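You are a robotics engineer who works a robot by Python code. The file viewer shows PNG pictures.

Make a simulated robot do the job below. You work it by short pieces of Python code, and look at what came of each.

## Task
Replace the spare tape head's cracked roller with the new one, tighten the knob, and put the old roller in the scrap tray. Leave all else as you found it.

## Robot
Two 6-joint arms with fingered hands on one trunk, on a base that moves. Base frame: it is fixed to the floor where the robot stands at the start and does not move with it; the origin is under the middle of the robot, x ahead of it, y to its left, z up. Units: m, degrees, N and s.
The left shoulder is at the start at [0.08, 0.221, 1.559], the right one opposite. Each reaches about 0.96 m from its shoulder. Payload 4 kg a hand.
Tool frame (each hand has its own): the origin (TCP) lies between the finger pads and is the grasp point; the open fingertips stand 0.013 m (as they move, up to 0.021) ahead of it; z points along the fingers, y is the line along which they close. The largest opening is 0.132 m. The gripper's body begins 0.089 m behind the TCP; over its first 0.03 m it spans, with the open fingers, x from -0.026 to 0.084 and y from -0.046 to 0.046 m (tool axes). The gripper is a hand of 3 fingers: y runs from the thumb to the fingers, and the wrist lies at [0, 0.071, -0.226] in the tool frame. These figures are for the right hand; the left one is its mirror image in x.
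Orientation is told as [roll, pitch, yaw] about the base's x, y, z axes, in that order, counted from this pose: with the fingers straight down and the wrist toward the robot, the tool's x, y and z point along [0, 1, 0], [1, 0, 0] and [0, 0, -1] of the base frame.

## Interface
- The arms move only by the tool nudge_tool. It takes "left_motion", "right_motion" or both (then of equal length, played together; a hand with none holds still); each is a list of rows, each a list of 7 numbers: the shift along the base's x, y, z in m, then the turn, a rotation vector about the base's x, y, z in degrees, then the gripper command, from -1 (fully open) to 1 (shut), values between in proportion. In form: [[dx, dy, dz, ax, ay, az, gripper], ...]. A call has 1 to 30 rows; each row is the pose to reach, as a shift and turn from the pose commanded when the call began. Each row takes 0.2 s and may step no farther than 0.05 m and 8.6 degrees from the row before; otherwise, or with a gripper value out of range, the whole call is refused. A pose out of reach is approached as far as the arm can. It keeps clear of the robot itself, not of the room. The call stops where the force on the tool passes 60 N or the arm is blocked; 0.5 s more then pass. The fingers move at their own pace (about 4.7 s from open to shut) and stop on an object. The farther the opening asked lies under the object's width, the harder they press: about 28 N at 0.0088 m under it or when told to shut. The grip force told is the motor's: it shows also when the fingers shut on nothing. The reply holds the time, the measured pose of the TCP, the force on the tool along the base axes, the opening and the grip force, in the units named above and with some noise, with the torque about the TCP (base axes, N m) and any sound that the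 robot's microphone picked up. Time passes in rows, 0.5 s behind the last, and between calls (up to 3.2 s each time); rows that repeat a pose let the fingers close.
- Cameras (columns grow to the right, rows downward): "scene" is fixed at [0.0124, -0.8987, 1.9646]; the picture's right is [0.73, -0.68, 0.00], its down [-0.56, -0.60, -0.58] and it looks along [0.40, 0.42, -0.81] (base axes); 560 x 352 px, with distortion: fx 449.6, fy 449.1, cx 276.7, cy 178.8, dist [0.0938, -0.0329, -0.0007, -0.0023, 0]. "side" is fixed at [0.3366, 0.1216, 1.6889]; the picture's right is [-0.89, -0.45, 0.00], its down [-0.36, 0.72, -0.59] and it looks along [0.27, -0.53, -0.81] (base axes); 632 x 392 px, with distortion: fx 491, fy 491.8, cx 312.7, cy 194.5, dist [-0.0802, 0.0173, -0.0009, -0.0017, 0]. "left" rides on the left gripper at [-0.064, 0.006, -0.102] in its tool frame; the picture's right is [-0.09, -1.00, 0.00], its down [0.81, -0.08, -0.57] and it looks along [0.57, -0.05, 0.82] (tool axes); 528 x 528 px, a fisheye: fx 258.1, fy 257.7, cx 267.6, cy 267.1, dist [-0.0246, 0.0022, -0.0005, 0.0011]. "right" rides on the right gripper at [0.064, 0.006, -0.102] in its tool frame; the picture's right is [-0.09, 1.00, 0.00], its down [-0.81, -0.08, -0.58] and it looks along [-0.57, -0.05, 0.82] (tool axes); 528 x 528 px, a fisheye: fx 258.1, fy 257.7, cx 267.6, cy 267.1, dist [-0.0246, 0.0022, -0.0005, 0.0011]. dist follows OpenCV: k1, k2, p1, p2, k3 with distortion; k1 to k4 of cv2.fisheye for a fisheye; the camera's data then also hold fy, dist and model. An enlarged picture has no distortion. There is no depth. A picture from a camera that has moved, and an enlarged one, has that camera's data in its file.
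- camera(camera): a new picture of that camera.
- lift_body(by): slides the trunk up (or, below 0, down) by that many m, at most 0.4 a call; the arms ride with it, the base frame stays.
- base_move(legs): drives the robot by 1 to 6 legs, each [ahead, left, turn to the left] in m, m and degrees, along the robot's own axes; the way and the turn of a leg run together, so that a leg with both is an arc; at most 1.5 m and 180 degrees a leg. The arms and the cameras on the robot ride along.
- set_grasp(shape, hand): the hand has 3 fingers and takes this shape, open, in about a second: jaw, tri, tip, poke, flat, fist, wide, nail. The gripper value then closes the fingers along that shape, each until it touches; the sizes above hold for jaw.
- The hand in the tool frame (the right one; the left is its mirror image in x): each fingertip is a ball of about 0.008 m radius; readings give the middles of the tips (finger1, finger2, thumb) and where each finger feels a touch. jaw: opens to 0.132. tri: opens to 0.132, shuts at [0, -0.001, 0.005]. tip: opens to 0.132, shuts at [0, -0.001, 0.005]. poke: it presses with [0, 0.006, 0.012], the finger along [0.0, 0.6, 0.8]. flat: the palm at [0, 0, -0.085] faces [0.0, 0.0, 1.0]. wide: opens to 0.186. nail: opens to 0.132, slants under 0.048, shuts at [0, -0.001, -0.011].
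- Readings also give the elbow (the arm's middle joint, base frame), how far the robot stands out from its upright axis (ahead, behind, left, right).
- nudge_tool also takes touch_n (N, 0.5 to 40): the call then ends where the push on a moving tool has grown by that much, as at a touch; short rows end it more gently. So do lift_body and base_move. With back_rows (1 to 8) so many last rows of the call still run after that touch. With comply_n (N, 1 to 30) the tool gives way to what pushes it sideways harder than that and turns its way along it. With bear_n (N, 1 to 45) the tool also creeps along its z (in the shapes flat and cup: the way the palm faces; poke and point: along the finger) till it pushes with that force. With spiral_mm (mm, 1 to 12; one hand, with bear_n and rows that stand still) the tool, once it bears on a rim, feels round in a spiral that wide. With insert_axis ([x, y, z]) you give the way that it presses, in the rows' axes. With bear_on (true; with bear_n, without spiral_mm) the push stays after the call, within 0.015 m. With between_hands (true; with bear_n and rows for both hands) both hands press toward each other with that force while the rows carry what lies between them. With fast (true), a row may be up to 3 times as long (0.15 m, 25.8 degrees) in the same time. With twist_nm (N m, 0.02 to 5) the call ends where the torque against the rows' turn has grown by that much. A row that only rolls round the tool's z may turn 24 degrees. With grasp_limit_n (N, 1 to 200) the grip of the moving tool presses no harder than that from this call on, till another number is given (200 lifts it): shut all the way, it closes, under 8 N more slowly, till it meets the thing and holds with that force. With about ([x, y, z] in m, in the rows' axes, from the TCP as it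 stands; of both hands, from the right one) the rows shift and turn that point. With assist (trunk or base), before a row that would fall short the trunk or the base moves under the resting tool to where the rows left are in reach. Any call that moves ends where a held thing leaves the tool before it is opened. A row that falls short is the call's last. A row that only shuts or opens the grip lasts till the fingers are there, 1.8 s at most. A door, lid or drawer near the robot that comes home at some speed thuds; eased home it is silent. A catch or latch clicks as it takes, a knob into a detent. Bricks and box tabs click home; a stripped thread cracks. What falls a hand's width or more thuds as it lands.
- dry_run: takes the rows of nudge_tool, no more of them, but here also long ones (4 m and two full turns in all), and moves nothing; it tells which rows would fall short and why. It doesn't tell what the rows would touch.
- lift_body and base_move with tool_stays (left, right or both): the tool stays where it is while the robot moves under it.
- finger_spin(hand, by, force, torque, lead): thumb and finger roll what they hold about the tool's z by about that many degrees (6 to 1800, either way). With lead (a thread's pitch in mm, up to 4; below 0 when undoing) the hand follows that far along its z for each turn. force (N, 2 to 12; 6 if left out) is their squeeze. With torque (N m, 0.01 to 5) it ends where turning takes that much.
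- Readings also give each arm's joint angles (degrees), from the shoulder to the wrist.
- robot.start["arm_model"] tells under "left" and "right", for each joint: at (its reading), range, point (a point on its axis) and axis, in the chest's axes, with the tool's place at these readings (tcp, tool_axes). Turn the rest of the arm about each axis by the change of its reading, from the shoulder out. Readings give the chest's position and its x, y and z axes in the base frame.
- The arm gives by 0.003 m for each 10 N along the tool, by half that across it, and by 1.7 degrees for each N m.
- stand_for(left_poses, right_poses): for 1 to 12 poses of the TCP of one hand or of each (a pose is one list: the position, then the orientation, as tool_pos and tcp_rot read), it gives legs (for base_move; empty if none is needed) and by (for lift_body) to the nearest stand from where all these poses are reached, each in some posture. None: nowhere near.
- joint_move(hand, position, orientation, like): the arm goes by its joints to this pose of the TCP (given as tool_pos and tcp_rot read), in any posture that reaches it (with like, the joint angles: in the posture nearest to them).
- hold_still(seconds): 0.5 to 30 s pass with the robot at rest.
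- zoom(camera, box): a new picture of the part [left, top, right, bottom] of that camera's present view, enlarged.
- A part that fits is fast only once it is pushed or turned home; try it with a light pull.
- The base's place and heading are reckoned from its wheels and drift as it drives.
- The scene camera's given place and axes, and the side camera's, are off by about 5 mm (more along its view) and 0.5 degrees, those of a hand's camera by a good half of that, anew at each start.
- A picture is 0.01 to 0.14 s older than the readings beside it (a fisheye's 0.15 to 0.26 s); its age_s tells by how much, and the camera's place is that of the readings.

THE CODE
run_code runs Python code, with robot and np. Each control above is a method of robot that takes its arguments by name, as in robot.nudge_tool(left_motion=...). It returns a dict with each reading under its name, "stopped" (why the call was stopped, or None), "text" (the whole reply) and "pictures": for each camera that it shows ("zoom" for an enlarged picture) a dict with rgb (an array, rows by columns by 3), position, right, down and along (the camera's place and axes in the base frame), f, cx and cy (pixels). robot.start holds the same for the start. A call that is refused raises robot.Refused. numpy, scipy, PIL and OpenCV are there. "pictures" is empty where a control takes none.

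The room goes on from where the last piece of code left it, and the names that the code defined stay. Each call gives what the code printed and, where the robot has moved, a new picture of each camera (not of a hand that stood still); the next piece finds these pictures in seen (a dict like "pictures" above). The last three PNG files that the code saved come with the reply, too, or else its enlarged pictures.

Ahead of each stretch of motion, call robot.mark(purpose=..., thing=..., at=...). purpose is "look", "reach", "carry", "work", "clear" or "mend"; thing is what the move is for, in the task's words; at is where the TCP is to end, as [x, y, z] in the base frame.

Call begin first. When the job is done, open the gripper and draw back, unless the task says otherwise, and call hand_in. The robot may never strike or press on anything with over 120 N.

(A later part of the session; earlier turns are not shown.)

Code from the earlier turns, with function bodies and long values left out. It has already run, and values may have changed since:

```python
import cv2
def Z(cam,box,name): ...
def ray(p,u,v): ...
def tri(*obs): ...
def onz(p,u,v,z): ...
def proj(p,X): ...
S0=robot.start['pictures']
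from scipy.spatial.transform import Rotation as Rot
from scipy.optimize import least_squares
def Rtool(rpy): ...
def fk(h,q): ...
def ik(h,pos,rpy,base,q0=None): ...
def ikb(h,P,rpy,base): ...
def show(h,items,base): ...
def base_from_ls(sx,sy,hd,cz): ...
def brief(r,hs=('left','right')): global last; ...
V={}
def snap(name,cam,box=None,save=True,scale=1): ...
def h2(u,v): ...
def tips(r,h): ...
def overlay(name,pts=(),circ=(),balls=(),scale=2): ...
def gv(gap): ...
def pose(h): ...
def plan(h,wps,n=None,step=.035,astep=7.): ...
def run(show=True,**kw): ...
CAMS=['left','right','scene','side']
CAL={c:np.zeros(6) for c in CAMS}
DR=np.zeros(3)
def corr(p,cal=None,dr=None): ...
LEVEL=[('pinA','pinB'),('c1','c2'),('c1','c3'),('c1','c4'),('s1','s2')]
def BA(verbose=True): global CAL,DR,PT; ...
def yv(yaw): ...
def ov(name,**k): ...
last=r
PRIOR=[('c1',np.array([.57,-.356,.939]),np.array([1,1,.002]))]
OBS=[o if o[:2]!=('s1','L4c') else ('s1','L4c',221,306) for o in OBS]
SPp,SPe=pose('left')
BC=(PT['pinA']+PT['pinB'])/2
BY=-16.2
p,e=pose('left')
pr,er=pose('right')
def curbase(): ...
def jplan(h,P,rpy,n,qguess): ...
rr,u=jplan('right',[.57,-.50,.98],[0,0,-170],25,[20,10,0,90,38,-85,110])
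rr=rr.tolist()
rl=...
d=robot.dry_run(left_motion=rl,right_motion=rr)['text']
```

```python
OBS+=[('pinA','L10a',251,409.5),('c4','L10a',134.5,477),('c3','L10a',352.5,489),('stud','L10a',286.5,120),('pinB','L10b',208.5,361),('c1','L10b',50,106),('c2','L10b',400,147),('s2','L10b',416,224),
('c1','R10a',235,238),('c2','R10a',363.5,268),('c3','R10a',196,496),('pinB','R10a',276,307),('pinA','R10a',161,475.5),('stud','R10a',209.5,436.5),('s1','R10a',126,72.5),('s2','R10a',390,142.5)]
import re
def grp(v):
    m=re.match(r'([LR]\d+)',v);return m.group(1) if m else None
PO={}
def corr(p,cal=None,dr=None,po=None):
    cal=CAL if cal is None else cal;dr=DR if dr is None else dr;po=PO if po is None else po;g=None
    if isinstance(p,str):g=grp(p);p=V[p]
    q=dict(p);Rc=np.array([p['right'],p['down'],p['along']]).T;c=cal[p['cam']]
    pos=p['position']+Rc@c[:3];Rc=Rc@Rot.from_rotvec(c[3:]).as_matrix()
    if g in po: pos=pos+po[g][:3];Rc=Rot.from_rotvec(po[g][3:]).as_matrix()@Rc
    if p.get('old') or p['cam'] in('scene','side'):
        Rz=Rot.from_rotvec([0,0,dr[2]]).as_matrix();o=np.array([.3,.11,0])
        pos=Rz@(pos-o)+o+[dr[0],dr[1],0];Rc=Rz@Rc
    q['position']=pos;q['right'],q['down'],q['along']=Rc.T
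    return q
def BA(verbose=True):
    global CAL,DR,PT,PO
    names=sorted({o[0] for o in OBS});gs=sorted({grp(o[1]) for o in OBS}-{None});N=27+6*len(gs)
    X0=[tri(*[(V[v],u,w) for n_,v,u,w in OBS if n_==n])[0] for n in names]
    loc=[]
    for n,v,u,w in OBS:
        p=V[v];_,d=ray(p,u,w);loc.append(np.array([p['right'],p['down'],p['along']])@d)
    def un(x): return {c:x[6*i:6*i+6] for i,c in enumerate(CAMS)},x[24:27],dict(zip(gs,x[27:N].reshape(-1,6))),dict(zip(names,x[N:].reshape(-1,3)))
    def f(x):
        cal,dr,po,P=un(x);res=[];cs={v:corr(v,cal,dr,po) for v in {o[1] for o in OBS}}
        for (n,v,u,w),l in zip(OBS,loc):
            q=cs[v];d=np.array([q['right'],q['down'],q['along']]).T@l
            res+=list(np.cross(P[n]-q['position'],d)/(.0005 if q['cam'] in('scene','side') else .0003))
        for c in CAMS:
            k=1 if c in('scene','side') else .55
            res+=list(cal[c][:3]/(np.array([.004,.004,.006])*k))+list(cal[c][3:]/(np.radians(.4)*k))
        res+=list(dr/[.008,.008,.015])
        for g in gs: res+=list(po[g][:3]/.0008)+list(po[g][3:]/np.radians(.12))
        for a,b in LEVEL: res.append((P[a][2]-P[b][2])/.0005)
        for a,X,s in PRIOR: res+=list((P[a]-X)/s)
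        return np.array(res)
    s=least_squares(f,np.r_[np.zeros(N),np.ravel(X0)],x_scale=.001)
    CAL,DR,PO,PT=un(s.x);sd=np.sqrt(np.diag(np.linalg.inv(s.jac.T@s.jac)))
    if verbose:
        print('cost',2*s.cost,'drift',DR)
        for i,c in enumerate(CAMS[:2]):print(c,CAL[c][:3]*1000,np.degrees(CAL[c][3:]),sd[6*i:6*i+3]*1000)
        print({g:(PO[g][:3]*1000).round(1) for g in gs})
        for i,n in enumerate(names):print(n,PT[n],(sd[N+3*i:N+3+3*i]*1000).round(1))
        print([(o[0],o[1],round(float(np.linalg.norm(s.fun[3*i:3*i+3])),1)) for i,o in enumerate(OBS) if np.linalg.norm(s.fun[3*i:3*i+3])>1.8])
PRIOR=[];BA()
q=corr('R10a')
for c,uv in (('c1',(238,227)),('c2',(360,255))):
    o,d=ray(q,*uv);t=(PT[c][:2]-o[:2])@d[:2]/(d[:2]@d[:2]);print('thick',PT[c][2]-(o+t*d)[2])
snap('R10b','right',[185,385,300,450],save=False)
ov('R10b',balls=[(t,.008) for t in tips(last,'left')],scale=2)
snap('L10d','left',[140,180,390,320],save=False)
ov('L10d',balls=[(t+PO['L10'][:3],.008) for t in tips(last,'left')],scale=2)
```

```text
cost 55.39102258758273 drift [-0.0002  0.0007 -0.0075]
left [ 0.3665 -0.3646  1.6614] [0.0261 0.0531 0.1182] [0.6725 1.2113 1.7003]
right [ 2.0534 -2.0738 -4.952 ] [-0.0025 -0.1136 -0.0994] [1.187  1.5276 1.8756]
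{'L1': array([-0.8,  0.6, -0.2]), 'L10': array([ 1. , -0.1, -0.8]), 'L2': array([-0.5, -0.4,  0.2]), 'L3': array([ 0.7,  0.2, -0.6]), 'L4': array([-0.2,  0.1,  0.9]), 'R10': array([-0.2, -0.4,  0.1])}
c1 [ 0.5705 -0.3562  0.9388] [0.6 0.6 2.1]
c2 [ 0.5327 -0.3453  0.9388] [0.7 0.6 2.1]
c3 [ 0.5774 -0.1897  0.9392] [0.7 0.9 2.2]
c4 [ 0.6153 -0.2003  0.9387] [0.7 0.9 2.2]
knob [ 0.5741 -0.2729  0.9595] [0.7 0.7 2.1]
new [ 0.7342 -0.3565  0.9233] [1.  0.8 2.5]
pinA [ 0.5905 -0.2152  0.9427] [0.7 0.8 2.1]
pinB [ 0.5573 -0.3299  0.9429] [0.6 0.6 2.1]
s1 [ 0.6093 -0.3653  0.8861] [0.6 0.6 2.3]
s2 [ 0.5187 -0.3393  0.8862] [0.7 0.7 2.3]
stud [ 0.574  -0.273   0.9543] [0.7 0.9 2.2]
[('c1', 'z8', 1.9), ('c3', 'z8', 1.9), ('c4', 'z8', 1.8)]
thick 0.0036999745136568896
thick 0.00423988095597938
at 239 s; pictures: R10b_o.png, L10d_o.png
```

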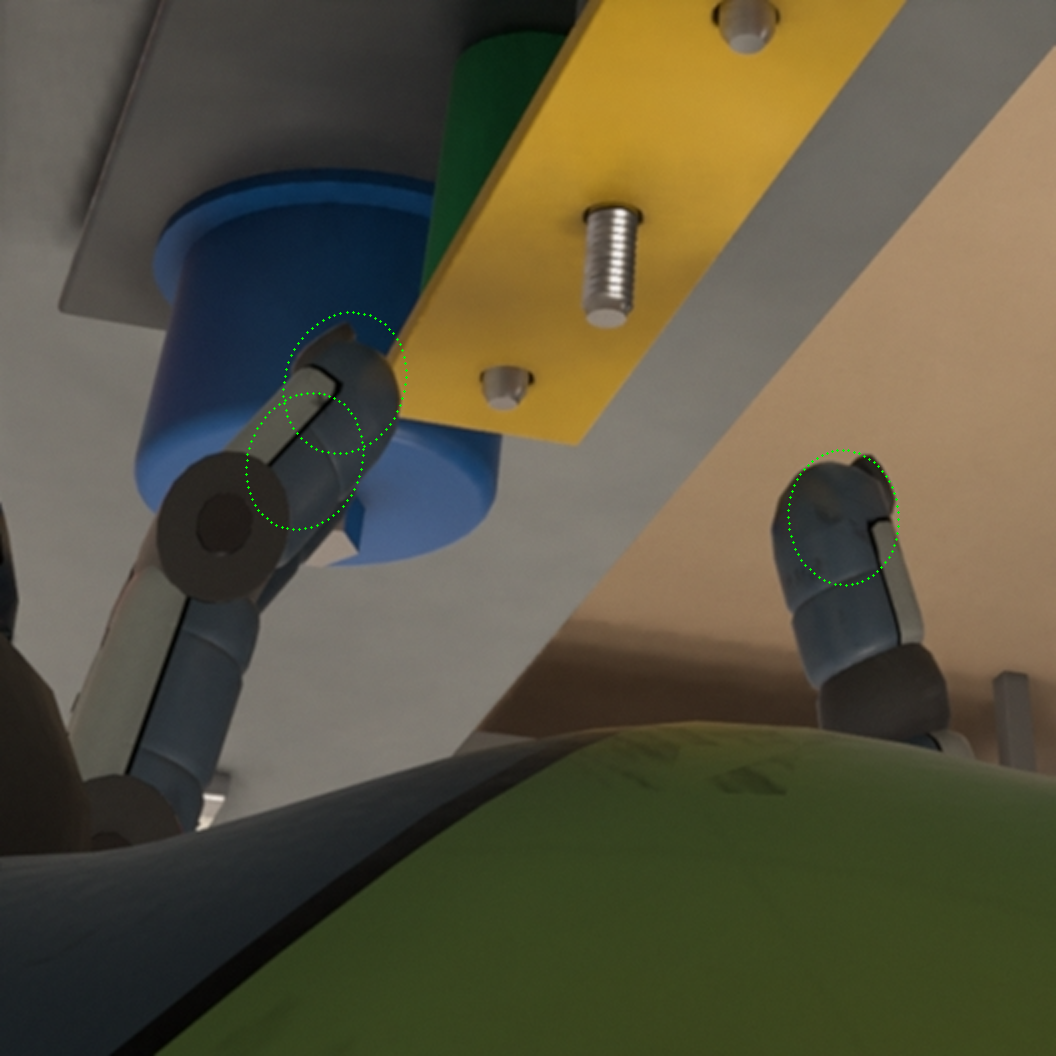

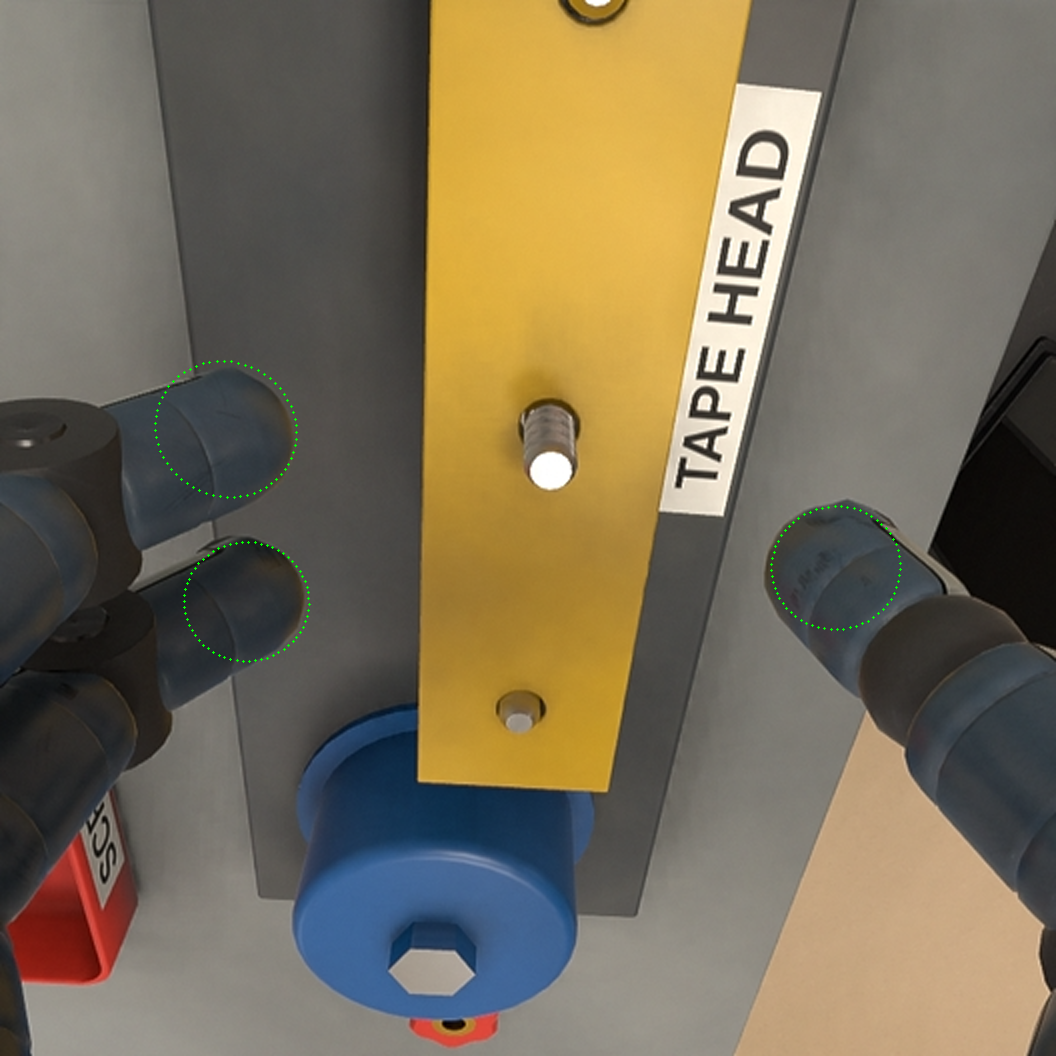

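```python
BC=np.mean([PT[c] for c in ('c1','c2','c3','c4')],axis=0);BY=-16.05
TB=np.r_[BC[:2],.9402]+.0005*yv(BY)
robot.mark(purpose='reach',thing='yellow bar of the tape head',at=TB.tolist())
r=run(left=plan('left',[(TB,[0,0,BY],gv(.05))],n=4))
snap('R10c','right',[205,360,290,435],save=False)
ov('R10c',balls=[(t,.008) for t in tips(last,'left')],pts=[BC-[0,0,.002]+s*.0197*yv(BY)+k*yv(BY+90) for s,k in((1,-.012),(1,.012),(-1,0))],scale=2)
snap('L11','left',[140,180,390,320],save=False)
ov('L11',balls=[(t,.008) for t in tips(last,'left')],pts=[PT[k] for k in ('stud','pinA','c3','c4')],scale=2)
```

```text
t 239.9 stopped: None
  left tool_pos=[0.5755, -0.2729, 0.9395] tcp_rot=[0.0, -0.3, -16.1] force=[0.1, -0.1, 0.0] torque=[0.0, 0.03, -0.03] finger_gap=0.0484 grip_force=0.1 fingertips=[[-0.0111, 0.0329, 0.0062], [0.0124, 0.0332, 0.0057], [0.0009, -0.0338, 0.0049]] joint angles=[-38.7, 30.1, 0.0, 51.8, 33.8, -102.7, 59.6]
   left joints allow a turn about the tool's z of [240.0, -110.0]
at 240 s; pictures: scene, left, side, R10c_o.png, L11_o.png
```

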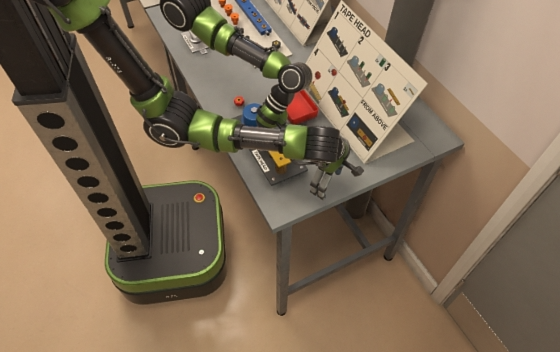

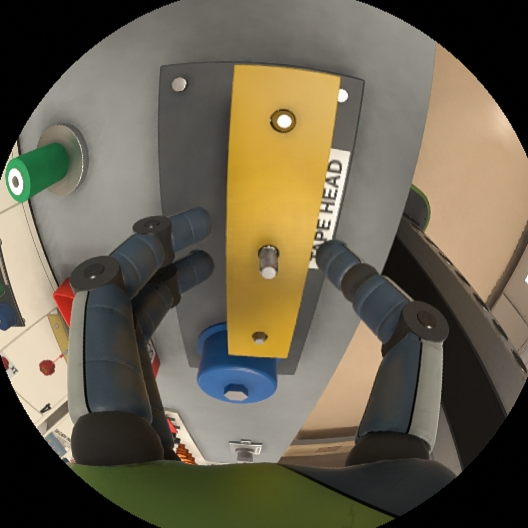

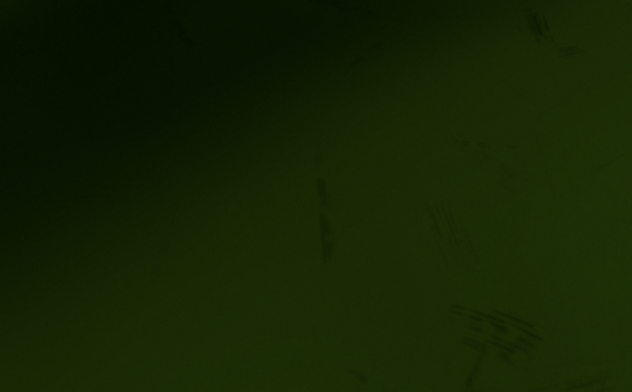

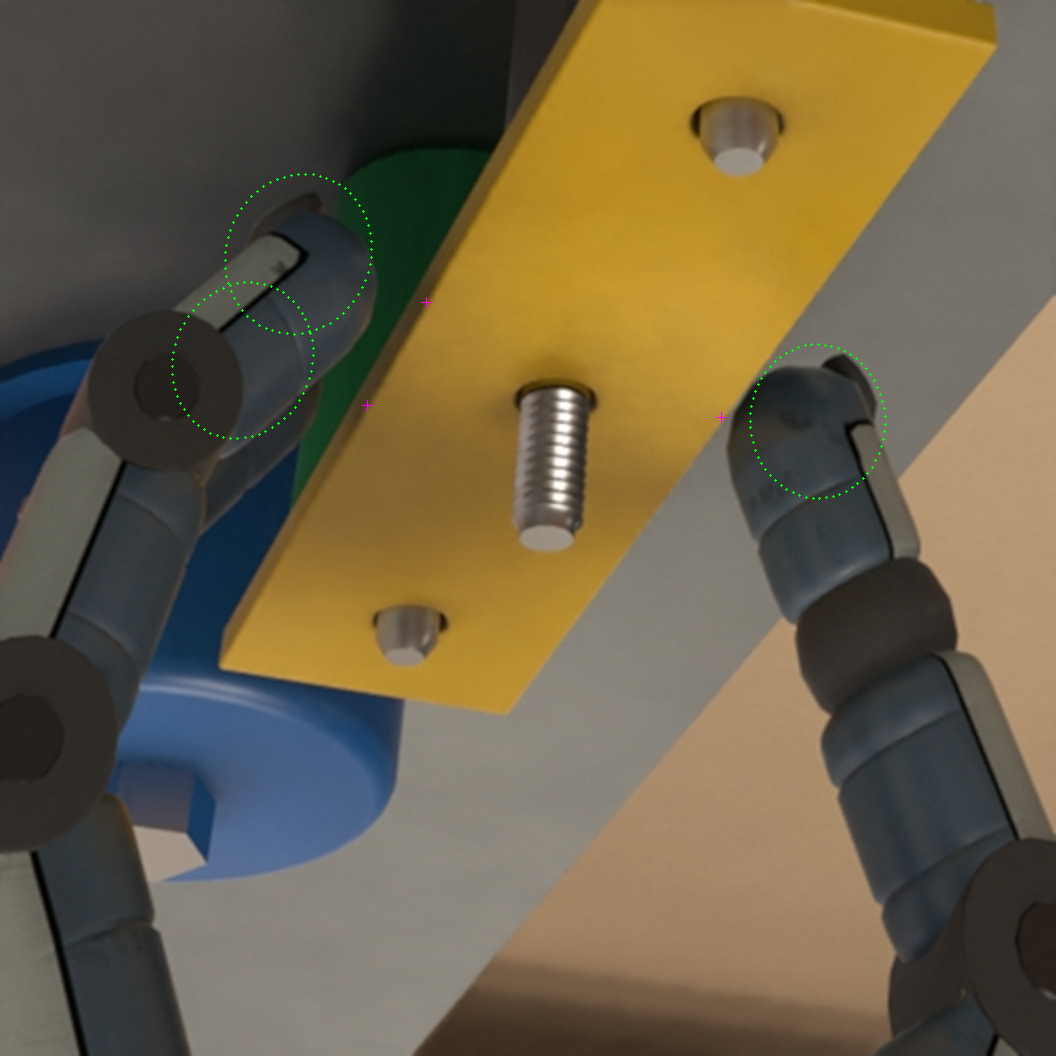

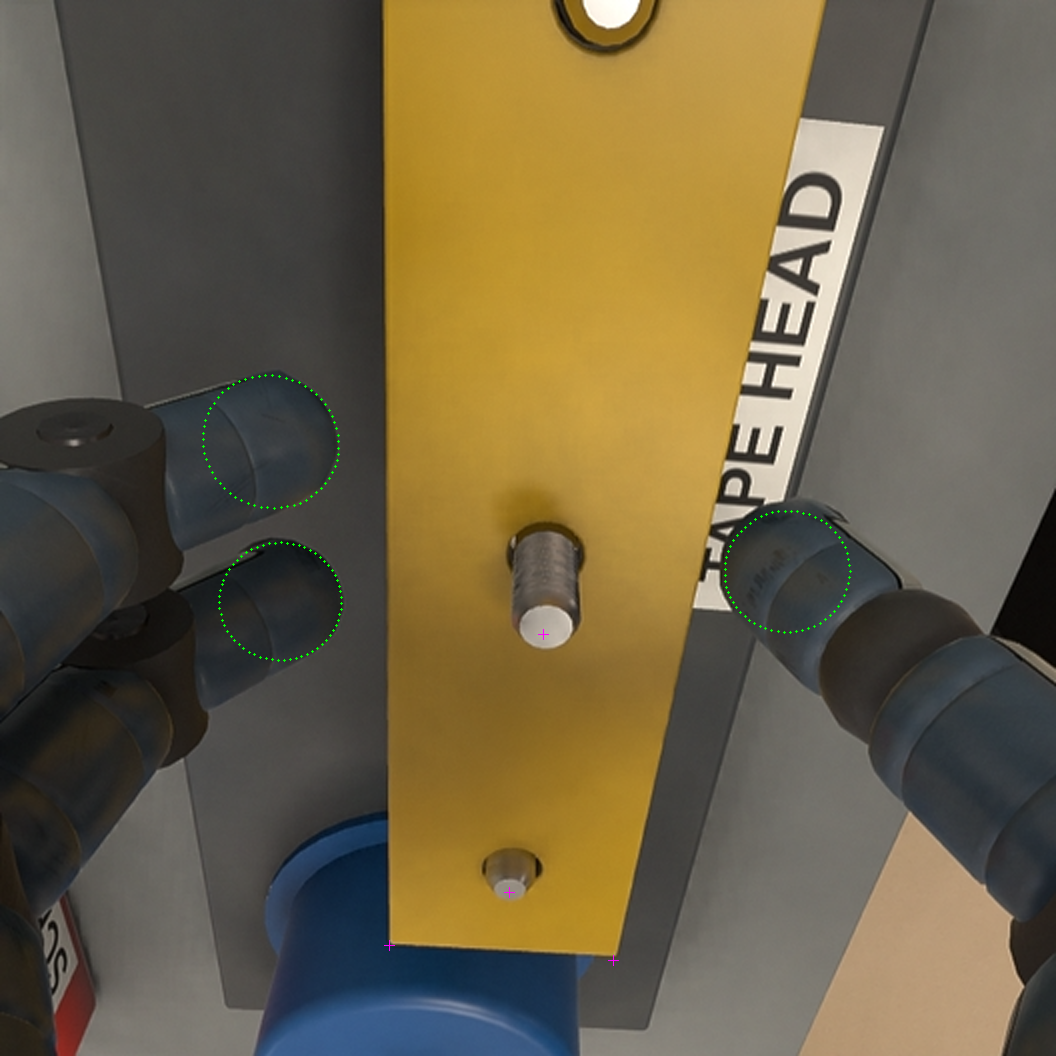

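```python
s=(-.001*yv(BY)).tolist()
r=run(left=[s+[0,0,0,gv(.046)],s+[0,0,0,1],s+[0,0,0,1]],grasp_limit_n=14)
R_BAR=last
snap('R10d','right',[205,360,290,435]);snap('L12','left',[140,180,390,320]);snap('L12a','left',[205,225,335,365],save=False);snap('L12b','left',[225,60,365,160])
```

```text
t 241.4 stopped: None
  left tool_pos=[0.5733, -0.2727, 0.9408] tcp_rot=[0.0, -0.3, -16.1] force=[-0.9, 0.5, -0.5] torque=[0.0, 0.01, 0.02] finger_gap=0.0373 grip_force=14.4 fingertips=[[-0.0123, 0.0258, 0.0043], [0.0127, 0.0257, 0.0055], [0.0002, -0.0253, 0.0034]] joint angles=[-38.9, 30.0, 0.0, 51.9, 33.9, -102.7, 59.7]
   left_mean force [-0.25, 0.24, -0.1]
   left_touch [[-0.0118, 0.0218, 0.005], [0.0115, 0.0207, 0.0054], [-0.0002, -0.019, 0.004]]
   right_mean force [0.09, 0.17, -0.05]
   left joints allow a turn about the tool's z of [240.0, -110.0]
at 241 s; pictures: scene, left, side, R10d.png, L12.png, L12b.png
```

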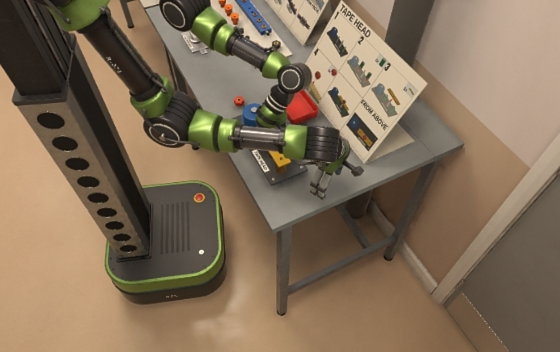

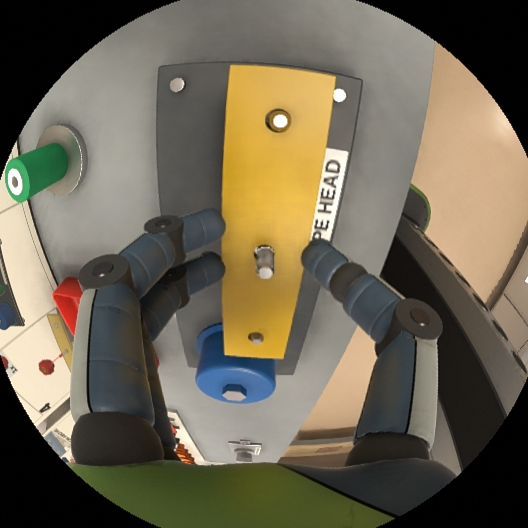

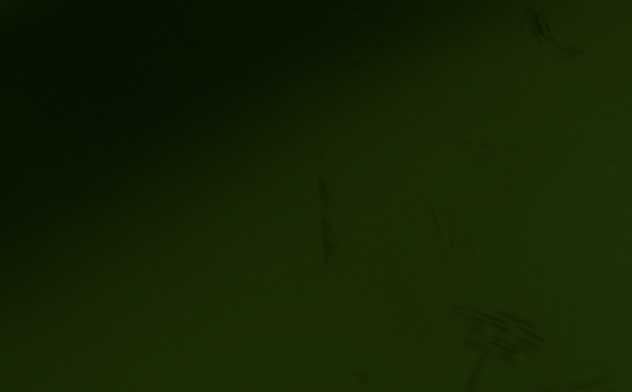

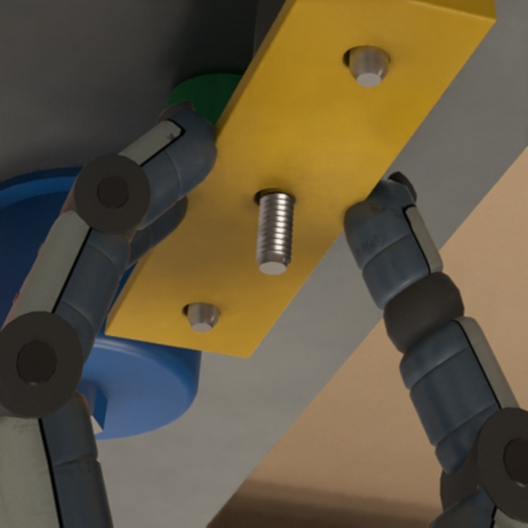

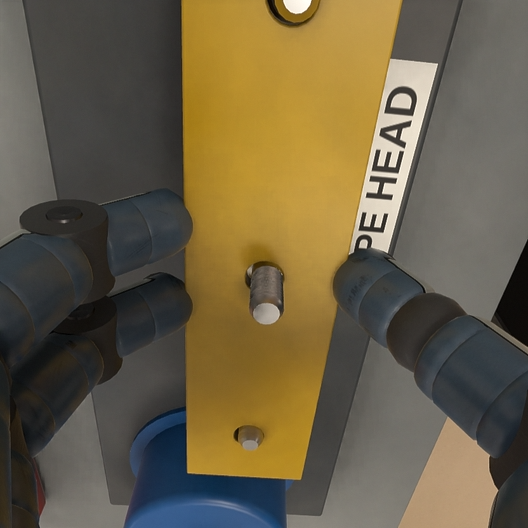

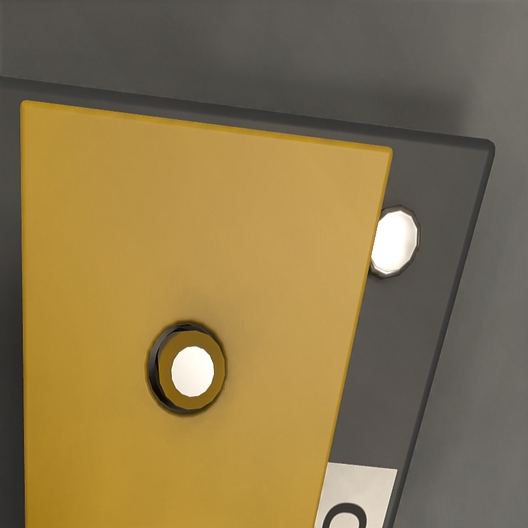

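```python
PARK=np.array([.56,-.04,1.0])
robot.mark(purpose='carry',thing='yellow bar of the tape head',at=PARK.tolist())
s=-.0005*yv(BY)
r=run(left=[[s[0],s[1],z,0,0,0,1] for z in (.002,.006,.011,.016,.021,.026,.030)],touch_n=5)
R_BARUP=last
snap('R10e','right',[195,340,300,445]);snap('L13','left',[140,180,390,320]);snap('L13a','left',[205,225,335,365],save=False);snap('L13b','left',[225,60,365,160])
b=curbase()
for P,y in (([.56,-.04,1.0],20),([.6,0,1.0],35),([.56,0,1.0],20),([.52,-.02,1.0],10)):
    q,e,pts=ik('left',P,[0,0,y],b,last['left_joint angles']);print(P,y,q.round(0),round(e),pts[3],pts[5])
for P,y in (([.557,-.33,.92],-170),([.557,-.33,.99],-170),([.775,-.17,.92],-140),([.775,-.17,.98],-140),([.734,-.357,.91],-170)):
    q,e,pts=ik('right',P,[0,0,y],b,last['right_joint angles']);print(P,y,q.round(0),round(e),pts[3],pts[5])
```

```text
t 242.5 stopped: stopped in row 3 (left hand): the force on the tool changed by as much as was asked; the commanded pose now lies on the row's line, as far along as the tool got
  left tool_pos=[0.5752, -0.2726, 0.9444] tcp_rot=[-0.2, -0.4, -16.2] force=[3.0, 0.1, 6.0] torque=[0.04, 0.07, 0.01] finger_gap=0.0315 grip_force=14.5 fingertips=[[-0.0116, 0.0242, 0.0052], [0.0121, 0.024, 0.0048], [0.0008, -0.0208, 0.002]] joint angles=[-38.8, 29.8, 0.0, 53.0, 34.0, -103.3, 60.2]
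   left_touch [[-0.0113, 0.0173, 0.0062], [0.0122, 0.0172, 0.006], [0.0001, -0.0194, 0.012]]
   left joints allow a turn about the tool's z of [240.0, -110.0]
   stopped in row 3 (left hand) the force on the tool changed by as much as was asked; the commanded pose now lies on the row's line, as far along as the tool got
[0.56, -0.04, 1.0] 20 [ -27.  -13.    0.  116.   41. -105.   93.] 0 [0.4692 0.2875 1.1847] [ 0.6265 -0.0158  1.2256]
[0.6, 0, 1.0] 35 [ -15.  -18.    0.  120.   41. -102.   95.] 0 [0.4415 0.3056 1.1898] [0.6579 0.0406 1.2256]
[0.56, 0, 1.0] 20 [ -23.  -19.    0.  121.   41. -107.   89.] 0 [0.4476 0.3161 1.1909] [0.6265 0.0242 1.2256]
[0.52, -0.02, 1.0] 10 [ -33.  -17.    0.  119.   41. -107.   90.] 0 [0.4656 0.311  1.1883] [ 0.5897 -0.0077  1.2256]
[0.557, -0.33, 0.92] -170 [  6.  -6.   0.  96.  33. -67. 121.] 0 [ 0.2329 -0.1136  1.1825] [ 0.4874 -0.3422  1.1456]
[0.557, -0.33, 0.99] -170 [  6.  -6.   0. 108.  31. -77. 128.] 0 [ 0.2326 -0.1133  1.1825] [ 0.4874 -0.3422  1.2156]
[0.775, -0.17, 0.92] -140 [-24.  20.   0.  64.  35. -62. 117.] 0 [ 0.3916 -0.147   1.219 ] [ 0.7209 -0.2154  1.1456]
[0.775, -0.17, 0.98] -140 [-24.  18.   0.  76.  33. -70. 124.] 0 [ 0.384  -0.1455  1.2154] [ 0.7209 -0.2154  1.2056]
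[0.734, -0.357, 0.91] -170 [ -5.  21.   0.  61.  31. -54. 127.] 0 [ 0.3778 -0.1995  1.2221] [ 0.6644 -0.3692  1.1356]
at 243 s; pictures: scene, left, side, R10e.png, L13.png, L13b.png
```

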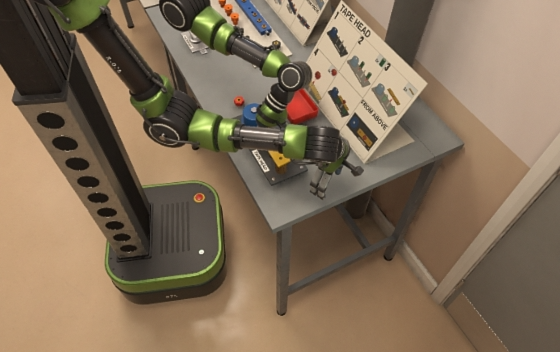

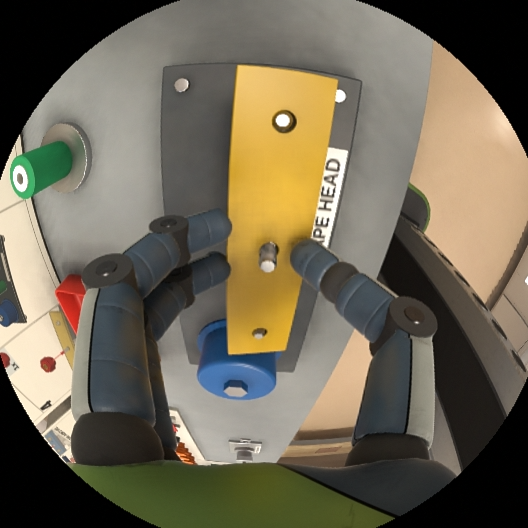

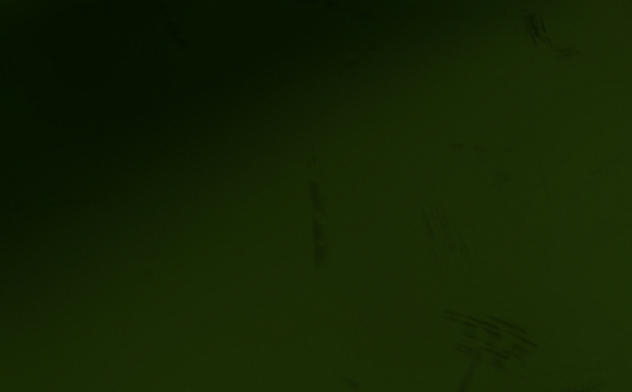

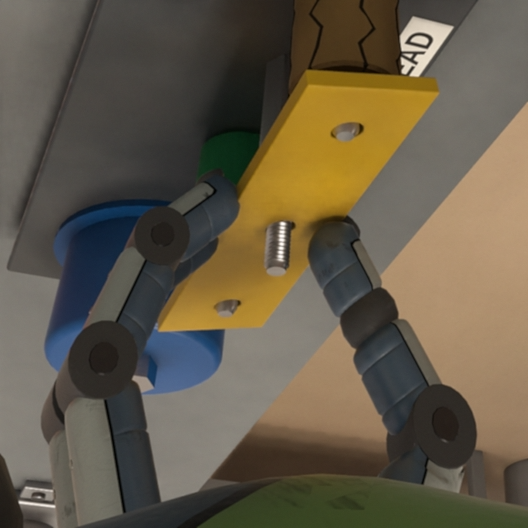

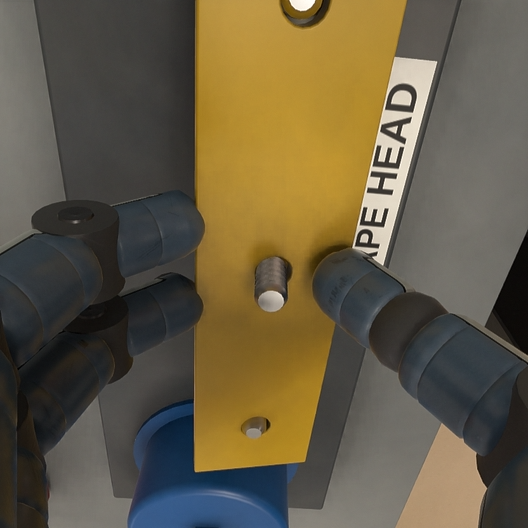

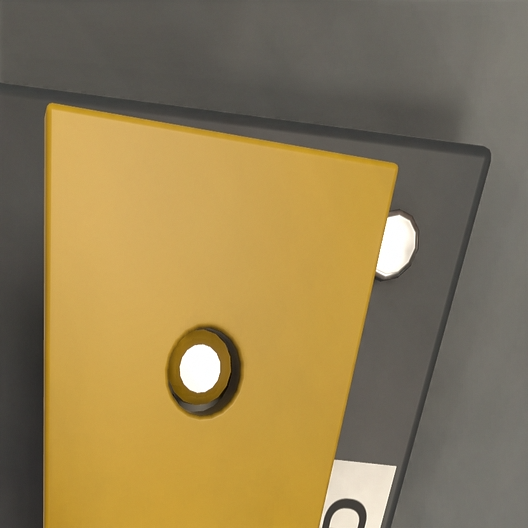

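```python
def barfit(obs,x0=None):
    loc={k:PT[k]-BC for k in ('c1','c2','c3','c4')}
    def f(x):
        R=Rot.from_rotvec(x[3:]);res=[]
        for k,q,u,v in obs:
            o,d=ray(q,u,v);res+=list(np.cross(BC+x[:3]+R.apply(loc[k])-o,d)*1000)
        return res
    s=least_squares(f,np.zeros(6),x_scale=.001)
    rv=np.degrees(s.x[3:]);print('shift mm',s.x[:3]*1000,'roll about long',rv@yv(BY+90),'pitch',rv@yv(BY),'yaw',rv[2],'res',np.abs(s.fun).max());return s.x
qr=corr('R10e');ql=corr('L13');qb=corr('L13b')
x=barfit([('c1',qr,307,83),('c2',qr,438,94),('c3',qr,262,326),('c4',qr,160,331),('c4',ql,194.5,471.5),('c3',ql,306,462),('c1',qb,50,105),('c2',qb,398,165)])
R=Rtool(last['left_tcp_rot'])
for t in last['left_touch']:
    w=np.array(last['left_tool_pos'])+R@t;l=Rot.from_rotvec(x[3:]).inv().apply(w-BC-x[:3]);print(w,'in bar: across',l@yv(BY),'z from top',l[2])
```

```text
shift mm [-0.6971 -1.053   1.1854] roll about long -10.113561942173538 pitch -0.9580446787377034 yaw -0.0148688273084442 res 1.3496948385832785
[ 0.5887 -0.2883  0.9384] in bar: across 0.018196776349482312 z from top -0.005134921308538687
[ 0.5952 -0.2657  0.9385] in bar: across 0.018207205652172483 z from top -0.0046211544151597535
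[ 0.5567 -0.2672  0.9323] in bar: across -0.018918970135084996 z from top -0.004512478210904641
at 243 s; pictures: none, as the robot has not moved
```

```python
TB=np.array([.5735,-.2727,.9366])
robot.mark(purpose='mend',thing='yellow bar of the tape head',at=TB.tolist())
r=run(left=[[0,0,-.0005,0,0,0,gv(.047)]]*3)
p,e=pose('left')
r=run(left=plan('left',[(TB,[0,0,BY],None)],n=2))
snap('R10f','right',[205,360,290,435]);snap('L14','left',[140,180,390,320])
```

```text
t 244.9 stopped: None
  left tool_pos=[0.5736, -0.2733, 0.9413] tcp_rot=[-0.1, -0.3, -16.2] force=[-0.5, -0.5, 0.0] torque=[0.01, 0.04, -0.02] finger_gap=0.0479 grip_force=0.0 fingertips=[[-0.0127, 0.0322, 0.0052], [0.0126, 0.032, 0.0053], [0.0004, -0.0332, 0.0037]] joint angles=[-38.9, 29.8, 0.0, 52.5, 33.9, -103.0, 60.0]
   left_mean force [0.45, 0.0, 0.2]
   right_mean force [0.05, 0.35, 0.11]
   left joints allow a turn about the tool's z of [240.0, -110.0]
t 245.7 stopped: None
  left tool_pos=[0.5739, -0.2721, 0.9368] tcp_rot=[0.1, 0.1, -16.2] force=[-0.3, 1.0, -0.3] torque=[0.01, -0.02, -0.04] finger_gap=0.0479 grip_force=0.0 fingertips=[[-0.0127, 0.0322, 0.0052], [0.0126, 0.032, 0.0053], [0.0004, -0.0332, 0.0037]] joint angles=[-38.8, 30.5, 0.0, 50.5, 34.0, -102.4, 59.4]
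   left joints allow a turn about the tool's z of [240.0, -110.0]
at 246 s; pictures: scene, left, side, R10f.png, L14.png
```

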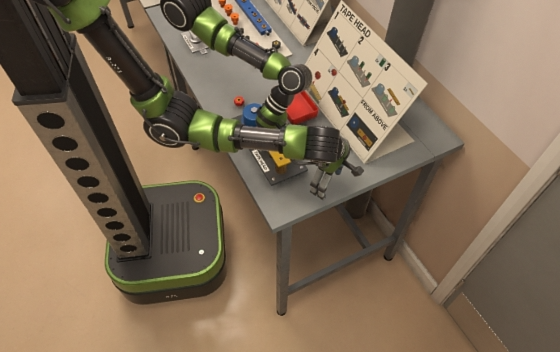

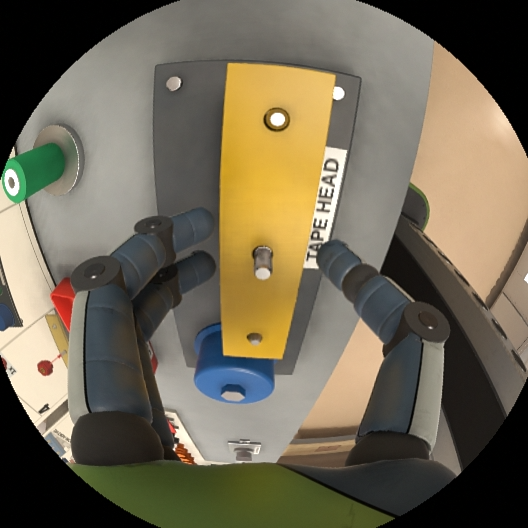

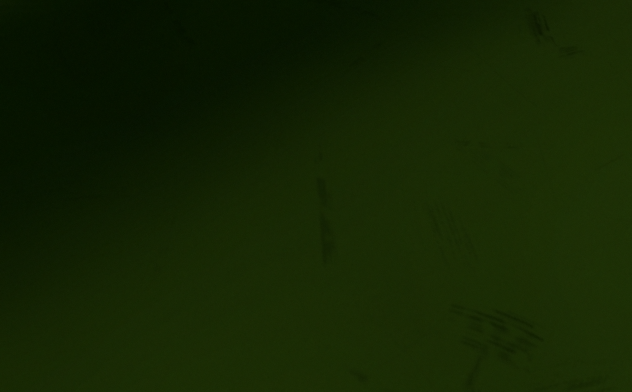

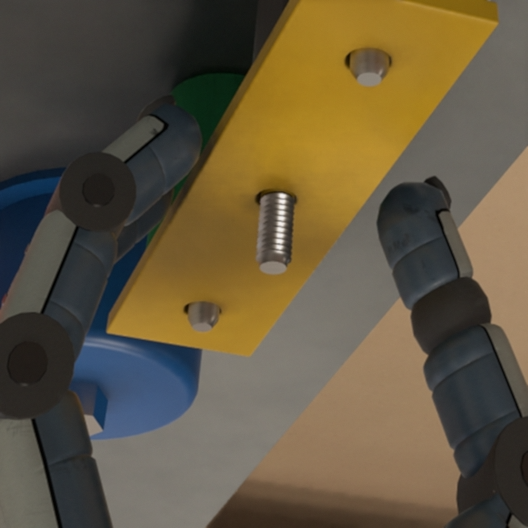

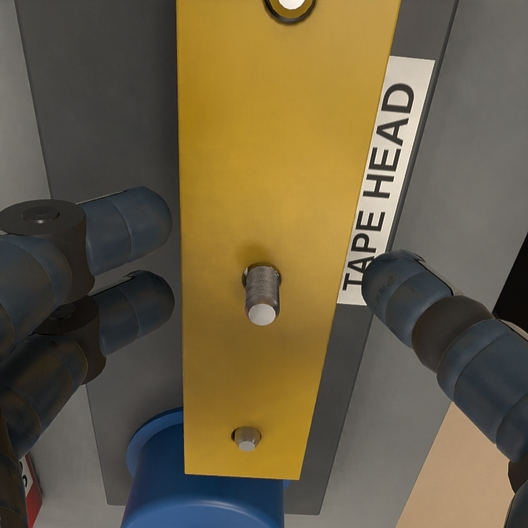

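```python
snap('L14b','left',[225,60,365,160])
def blob(name,X,rad=.0045,thr=None):
    """centre of the bright, colourless pin top near the predicted place"""
    q=corr(name);c=proj(q,X);rp=np.linalg.norm(proj(q,X+rad*q['right'])-c)
    im=V[name]['rgb'].astype(float);b=im[...,2]
    yy,xx=np.mgrid[:b.shape[0],:b.shape[1]];m=(xx-c[0])**2+(yy-c[1])**2<(1.6*rp)**2
    t=thr or .85*np.percentile(b[m],98)
    n,lab,st,cen=cv2.connectedComponentsWithStats(((b>t)&m).astype(np.uint8))
    k=1+np.argmax(st[1:,4]);return cen[k]
def pnp(obs,sr=.3):
    """returns shift and turn to add to the reported hand pose, so that it fits the model"""
    rs=[(X,*ray(corr(n,po={}),u,v)) for X,n,u,v in obs]
    def f(x):
        R=Rot.from_rotvec(x[3:]);res=[]
        for X,o,d in rs: res+=list(np.cross(X-o-x[:3],R.apply(d))/.0002)
        return np.r_[res,x[3:]/np.radians(sr)]
    s=least_squares(f,np.zeros(6),x_scale=.001)
    p=V[obs[0][1]];Rc=np.array([p['right'],p['down'],p['along']]).T
    tcp=p['position']+Rc@TCPC[p['cam']];o=rs[0][1]
    t=o+s.x[:3]+Rot.from_rotvec(s.x[3:]).apply(tcp-o)
    print(obs[0][1],'reported',tcp,'model',t,'rot',np.degrees(s.x[3:]),'res',np.abs(s.fun).max().round(1));return t,s.x
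TCPC={}
for h in ('left','right'):
    p=S0[h];TCPC[h]=np.array([p['right'],p['down'],p['along']])@(np.array(robot.start[h+'_tool_pos'])-p['position'])
print(blob('L12b',PT['pinB']),blob('L12',PT['stud']),blob('L14b',PT['pinB']),blob('L14',PT['stud']))
t12,_=pnp([(PT['stud'],'L12',*blob('L12',PT['stud'])),(PT['pinA'],'L12',249.5,444),(PT['pinB'],'L12b',*blob('L12b',PT['pinB']))],.15)
t14,_=pnp([(PT['stud'],'L14',*blob('L14',PT['stud'])),(PT['pinA'],'L14',246,446),(PT['pinB'],'L14b',*blob('L14b',PT['pinB']))],.15)
```

```text
[192.1896 371.064 ] [269.256  313.9488] [183.9378 363.8732] [264.6955 314.4487]
L12 reported [ 0.5731 -0.2724  0.9415] model [ 0.5741 -0.2712  0.9417] rot [0.0609 0.0554 0.0895] res 2.3
L14 reported [ 0.5732 -0.2712  0.9384] model [ 0.5732 -0.2702  0.9402] rot [-0.007   0.0701  0.0518] res 2.3
at 246 s; pictures: L14b.png
```

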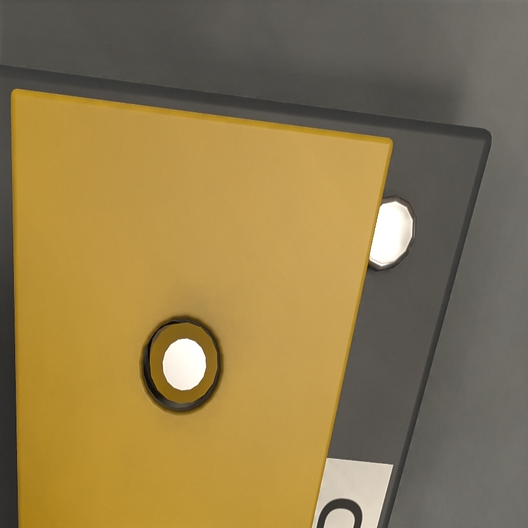

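```python
t12,_=pnp([(PT['stud'],'L12',266,313),(PT['pinA'],'L12',249.5,444),(PT['pinB'],'L12b',*blob('L12b',PT['pinB']))],.15)
t14,_=pnp([(PT['stud'],'L14',262,314),(PT['pinA'],'L14',246,446),(PT['pinB'],'L14b',*blob('L14b',PT['pinB']))],.15)
t13,x13=pnp([(PT['stud'],'L13',271,300.5),(PT['pinA'],'L13',252.5,432),(PT['pinB'],'L13b',*blob('L13b',PT['pinB']))],.15)
PO['L13']=x13
ql=corr('L13');qb=corr('L13b')
x=barfit([('c1',qr,307,83),('c2',qr,438,94),('c3',qr,262,326),('c4',qr,160,331),('c4',ql,194.5,471.5),('c3',ql,306,462),('c1',qb,50,105),('c2',qb,398,165)])
R=Rtool(R_BARUP['left_tcp_rot'])
for t in R_BARUP['left_touch']+R_BARUP['left_fingertips']:
    w=t13+R@t;l=Rot.from_rotvec(x[3:]).inv().apply(w-BC-x[:3]);print('tilted: across %.4f z from top %.4f'%(l@yv(BY),l[2]))
for t in R_BAR['left_touch']+R_BAR['left_fingertips']:
    l=t12+R@t-BC;print('first: across %.4f z from top %.4f'%(l@yv(BY),l[2]))
for t in last['left_fingertips']:
    l=t14+R@t-BC;print('now: across %.4f along %.4f z from top %.4f'%(l@yv(BY),l@yv(BY+90),l[2]))
```

```text
L12 reported [ 0.5731 -0.2724  0.9415] model [ 0.5739 -0.2711  0.9418] rot [0.0158 0.0112 0.0901] res 0.6
L14 reported [ 0.5732 -0.2712  0.9384] model [ 0.573  -0.2702  0.9402] rot [-0.0292  0.0304  0.0516] res 0.8
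L13 reported [ 0.5741 -0.2733  0.9449] model [ 0.5749 -0.2712  0.9465] rot [0.0293 0.0201 0.1376] res 0.9
shift mm [-0.3915  0.807   0.8279] roll about long -10.070402509681026 pitch -0.441765538603077 yaw -0.06296366526297499 res 0.8707638079476776
tilted: across 0.0182 z from top -0.0026
tilted: across 0.0182 z from top -0.0023
tilted: across -0.0190 z from top -0.0021
tilted: across 0.0251 z from top -0.0027
tilted: across 0.0251 z from top -0.0022
tilted: across -0.0187 z from top 0.0080
first: across 0.0212 z from top -0.0019
first: across 0.0202 z from top -0.0024
first: across -0.0195 z from top -0.0012
first: across 0.0252 z from top -0.0012
first: across 0.0252 z from top -0.0025
first: across -0.0258 z from top -0.0007
now: across 0.0305 along -0.0105 z from top -0.0036
now: across 0.0304 along 0.0148 z from top -0.0038
now: across -0.0348 along 0.0028 z from top -0.0026
at 246 s; pictures: none, as the robot has not moved
```

```python
s=(.0012*yv(BY)-.0015*yv(BY+90)+[0,0,-.001]).tolist()
r=run(left=[s+[0,0,0,gv(.046)],s+[0,0,0,1],s+[0,0,0,1]],grasp_limit_n=9)
R_BAR=last
snap('R10g','right',[205,360,290,435]);snap('L15','left',[140,180,390,320]);snap('L15a','left',[205,225,335,365],save=False);snap('L15b','left',[225,60,365,160])
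```

```text
t 247.1 stopped: None
  left tool_pos=[0.5742, -0.2733, 0.9354] tcp_rot=[0.1, 0.1, -16.2] force=[-1.0, -0.6, -0.1] torque=[-0.02, -0.03, -0.02] finger_gap=0.0374 grip_force=8.6 fingertips=[[-0.0117, 0.0265, 0.0053], [0.0124, 0.0262, 0.0051], [0.0003, -0.026, 0.0038]] joint angles=[-38.8, 30.8, 0.0, 49.7, 34.0, -102.1, 59.1]
   left_mean force [-0.06, 0.17, -0.11]
   left_touch [[-0.0117, 0.02, 0.0051], [0.0125, 0.02, 0.0047], [0.0003, -0.0203, 0.0036]]
   right_mean force [-0.12, -0.06, -0.18]
   left joints allow a turn about the tool's z of [240.0, -110.0]
at 247 s; pictures: scene, left, side, R10g.png, L15.png, L15b.png
```

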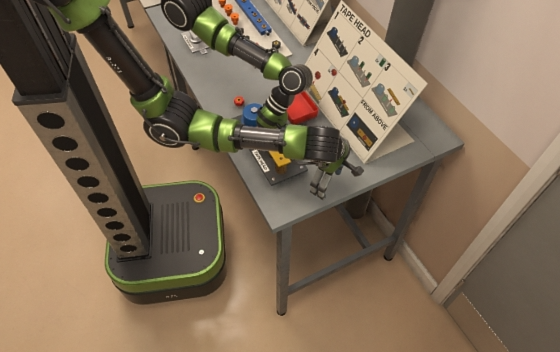

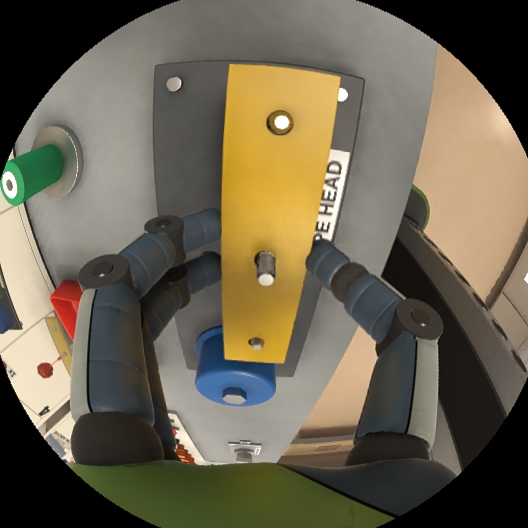

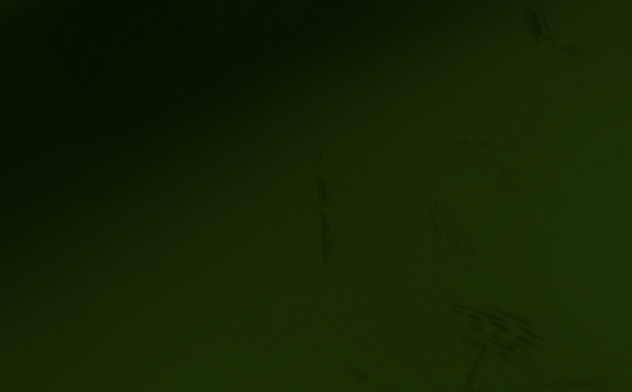

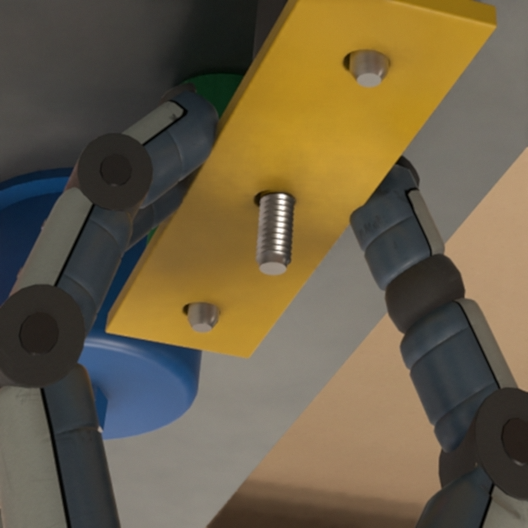

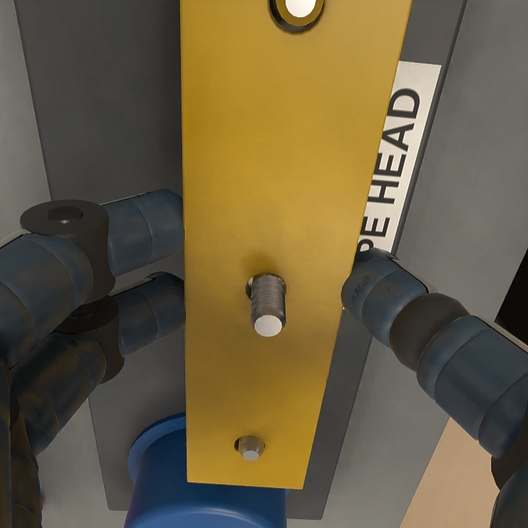

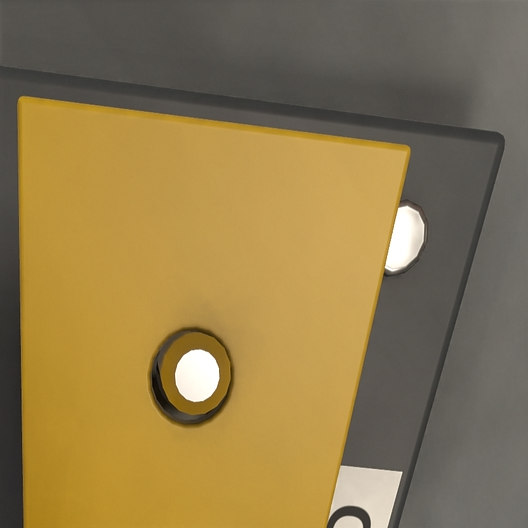

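```python
robot.mark(purpose='carry',thing='yellow bar of the tape head',at=PARK.tolist())
s=-.0004*yv(BY)
r=run(left=[[s[0],s[1],z,0,0,0,1] for z in (.002,.005,.009,.014,.019,.024,.029)],touch_n=4)
R_BARUP=last
snap('R10e','right',[195,340,300,445]);snap('L16','left',[140,180,390,320]);snap('L16a','left',[205,225,335,365],save=False);snap('L16b','left',[225,60,365,160])
```

```text
t 249.0 stopped: None
  left tool_pos=[0.5742, -0.2752, 0.9648] tcp_rot=[0.0, 0.1, -16.2] force=[0.0, 0.2, -1.4] torque=[0.0, 0.02, 0.03] finger_gap=0.037 grip_force=9.2 fingertips=[[-0.0117, 0.0265, 0.0053], [0.0124, 0.0262, 0.0051], [0.0003, -0.026, 0.0038]] joint angles=[-38.8, 29.5, 0.0, 57.0, 34.8, -106.9, 62.5]
   left_touch [[-0.0124, 0.0202, 0.0049], [0.0116, 0.0204, 0.0051], [0.0004, -0.0199, 0.0043]]
   left joints allow a turn about the tool's z of [20.0, -110.0]
at 249 s; pictures: scene, left, side, R10e.png, L16.png, L16b.png
```

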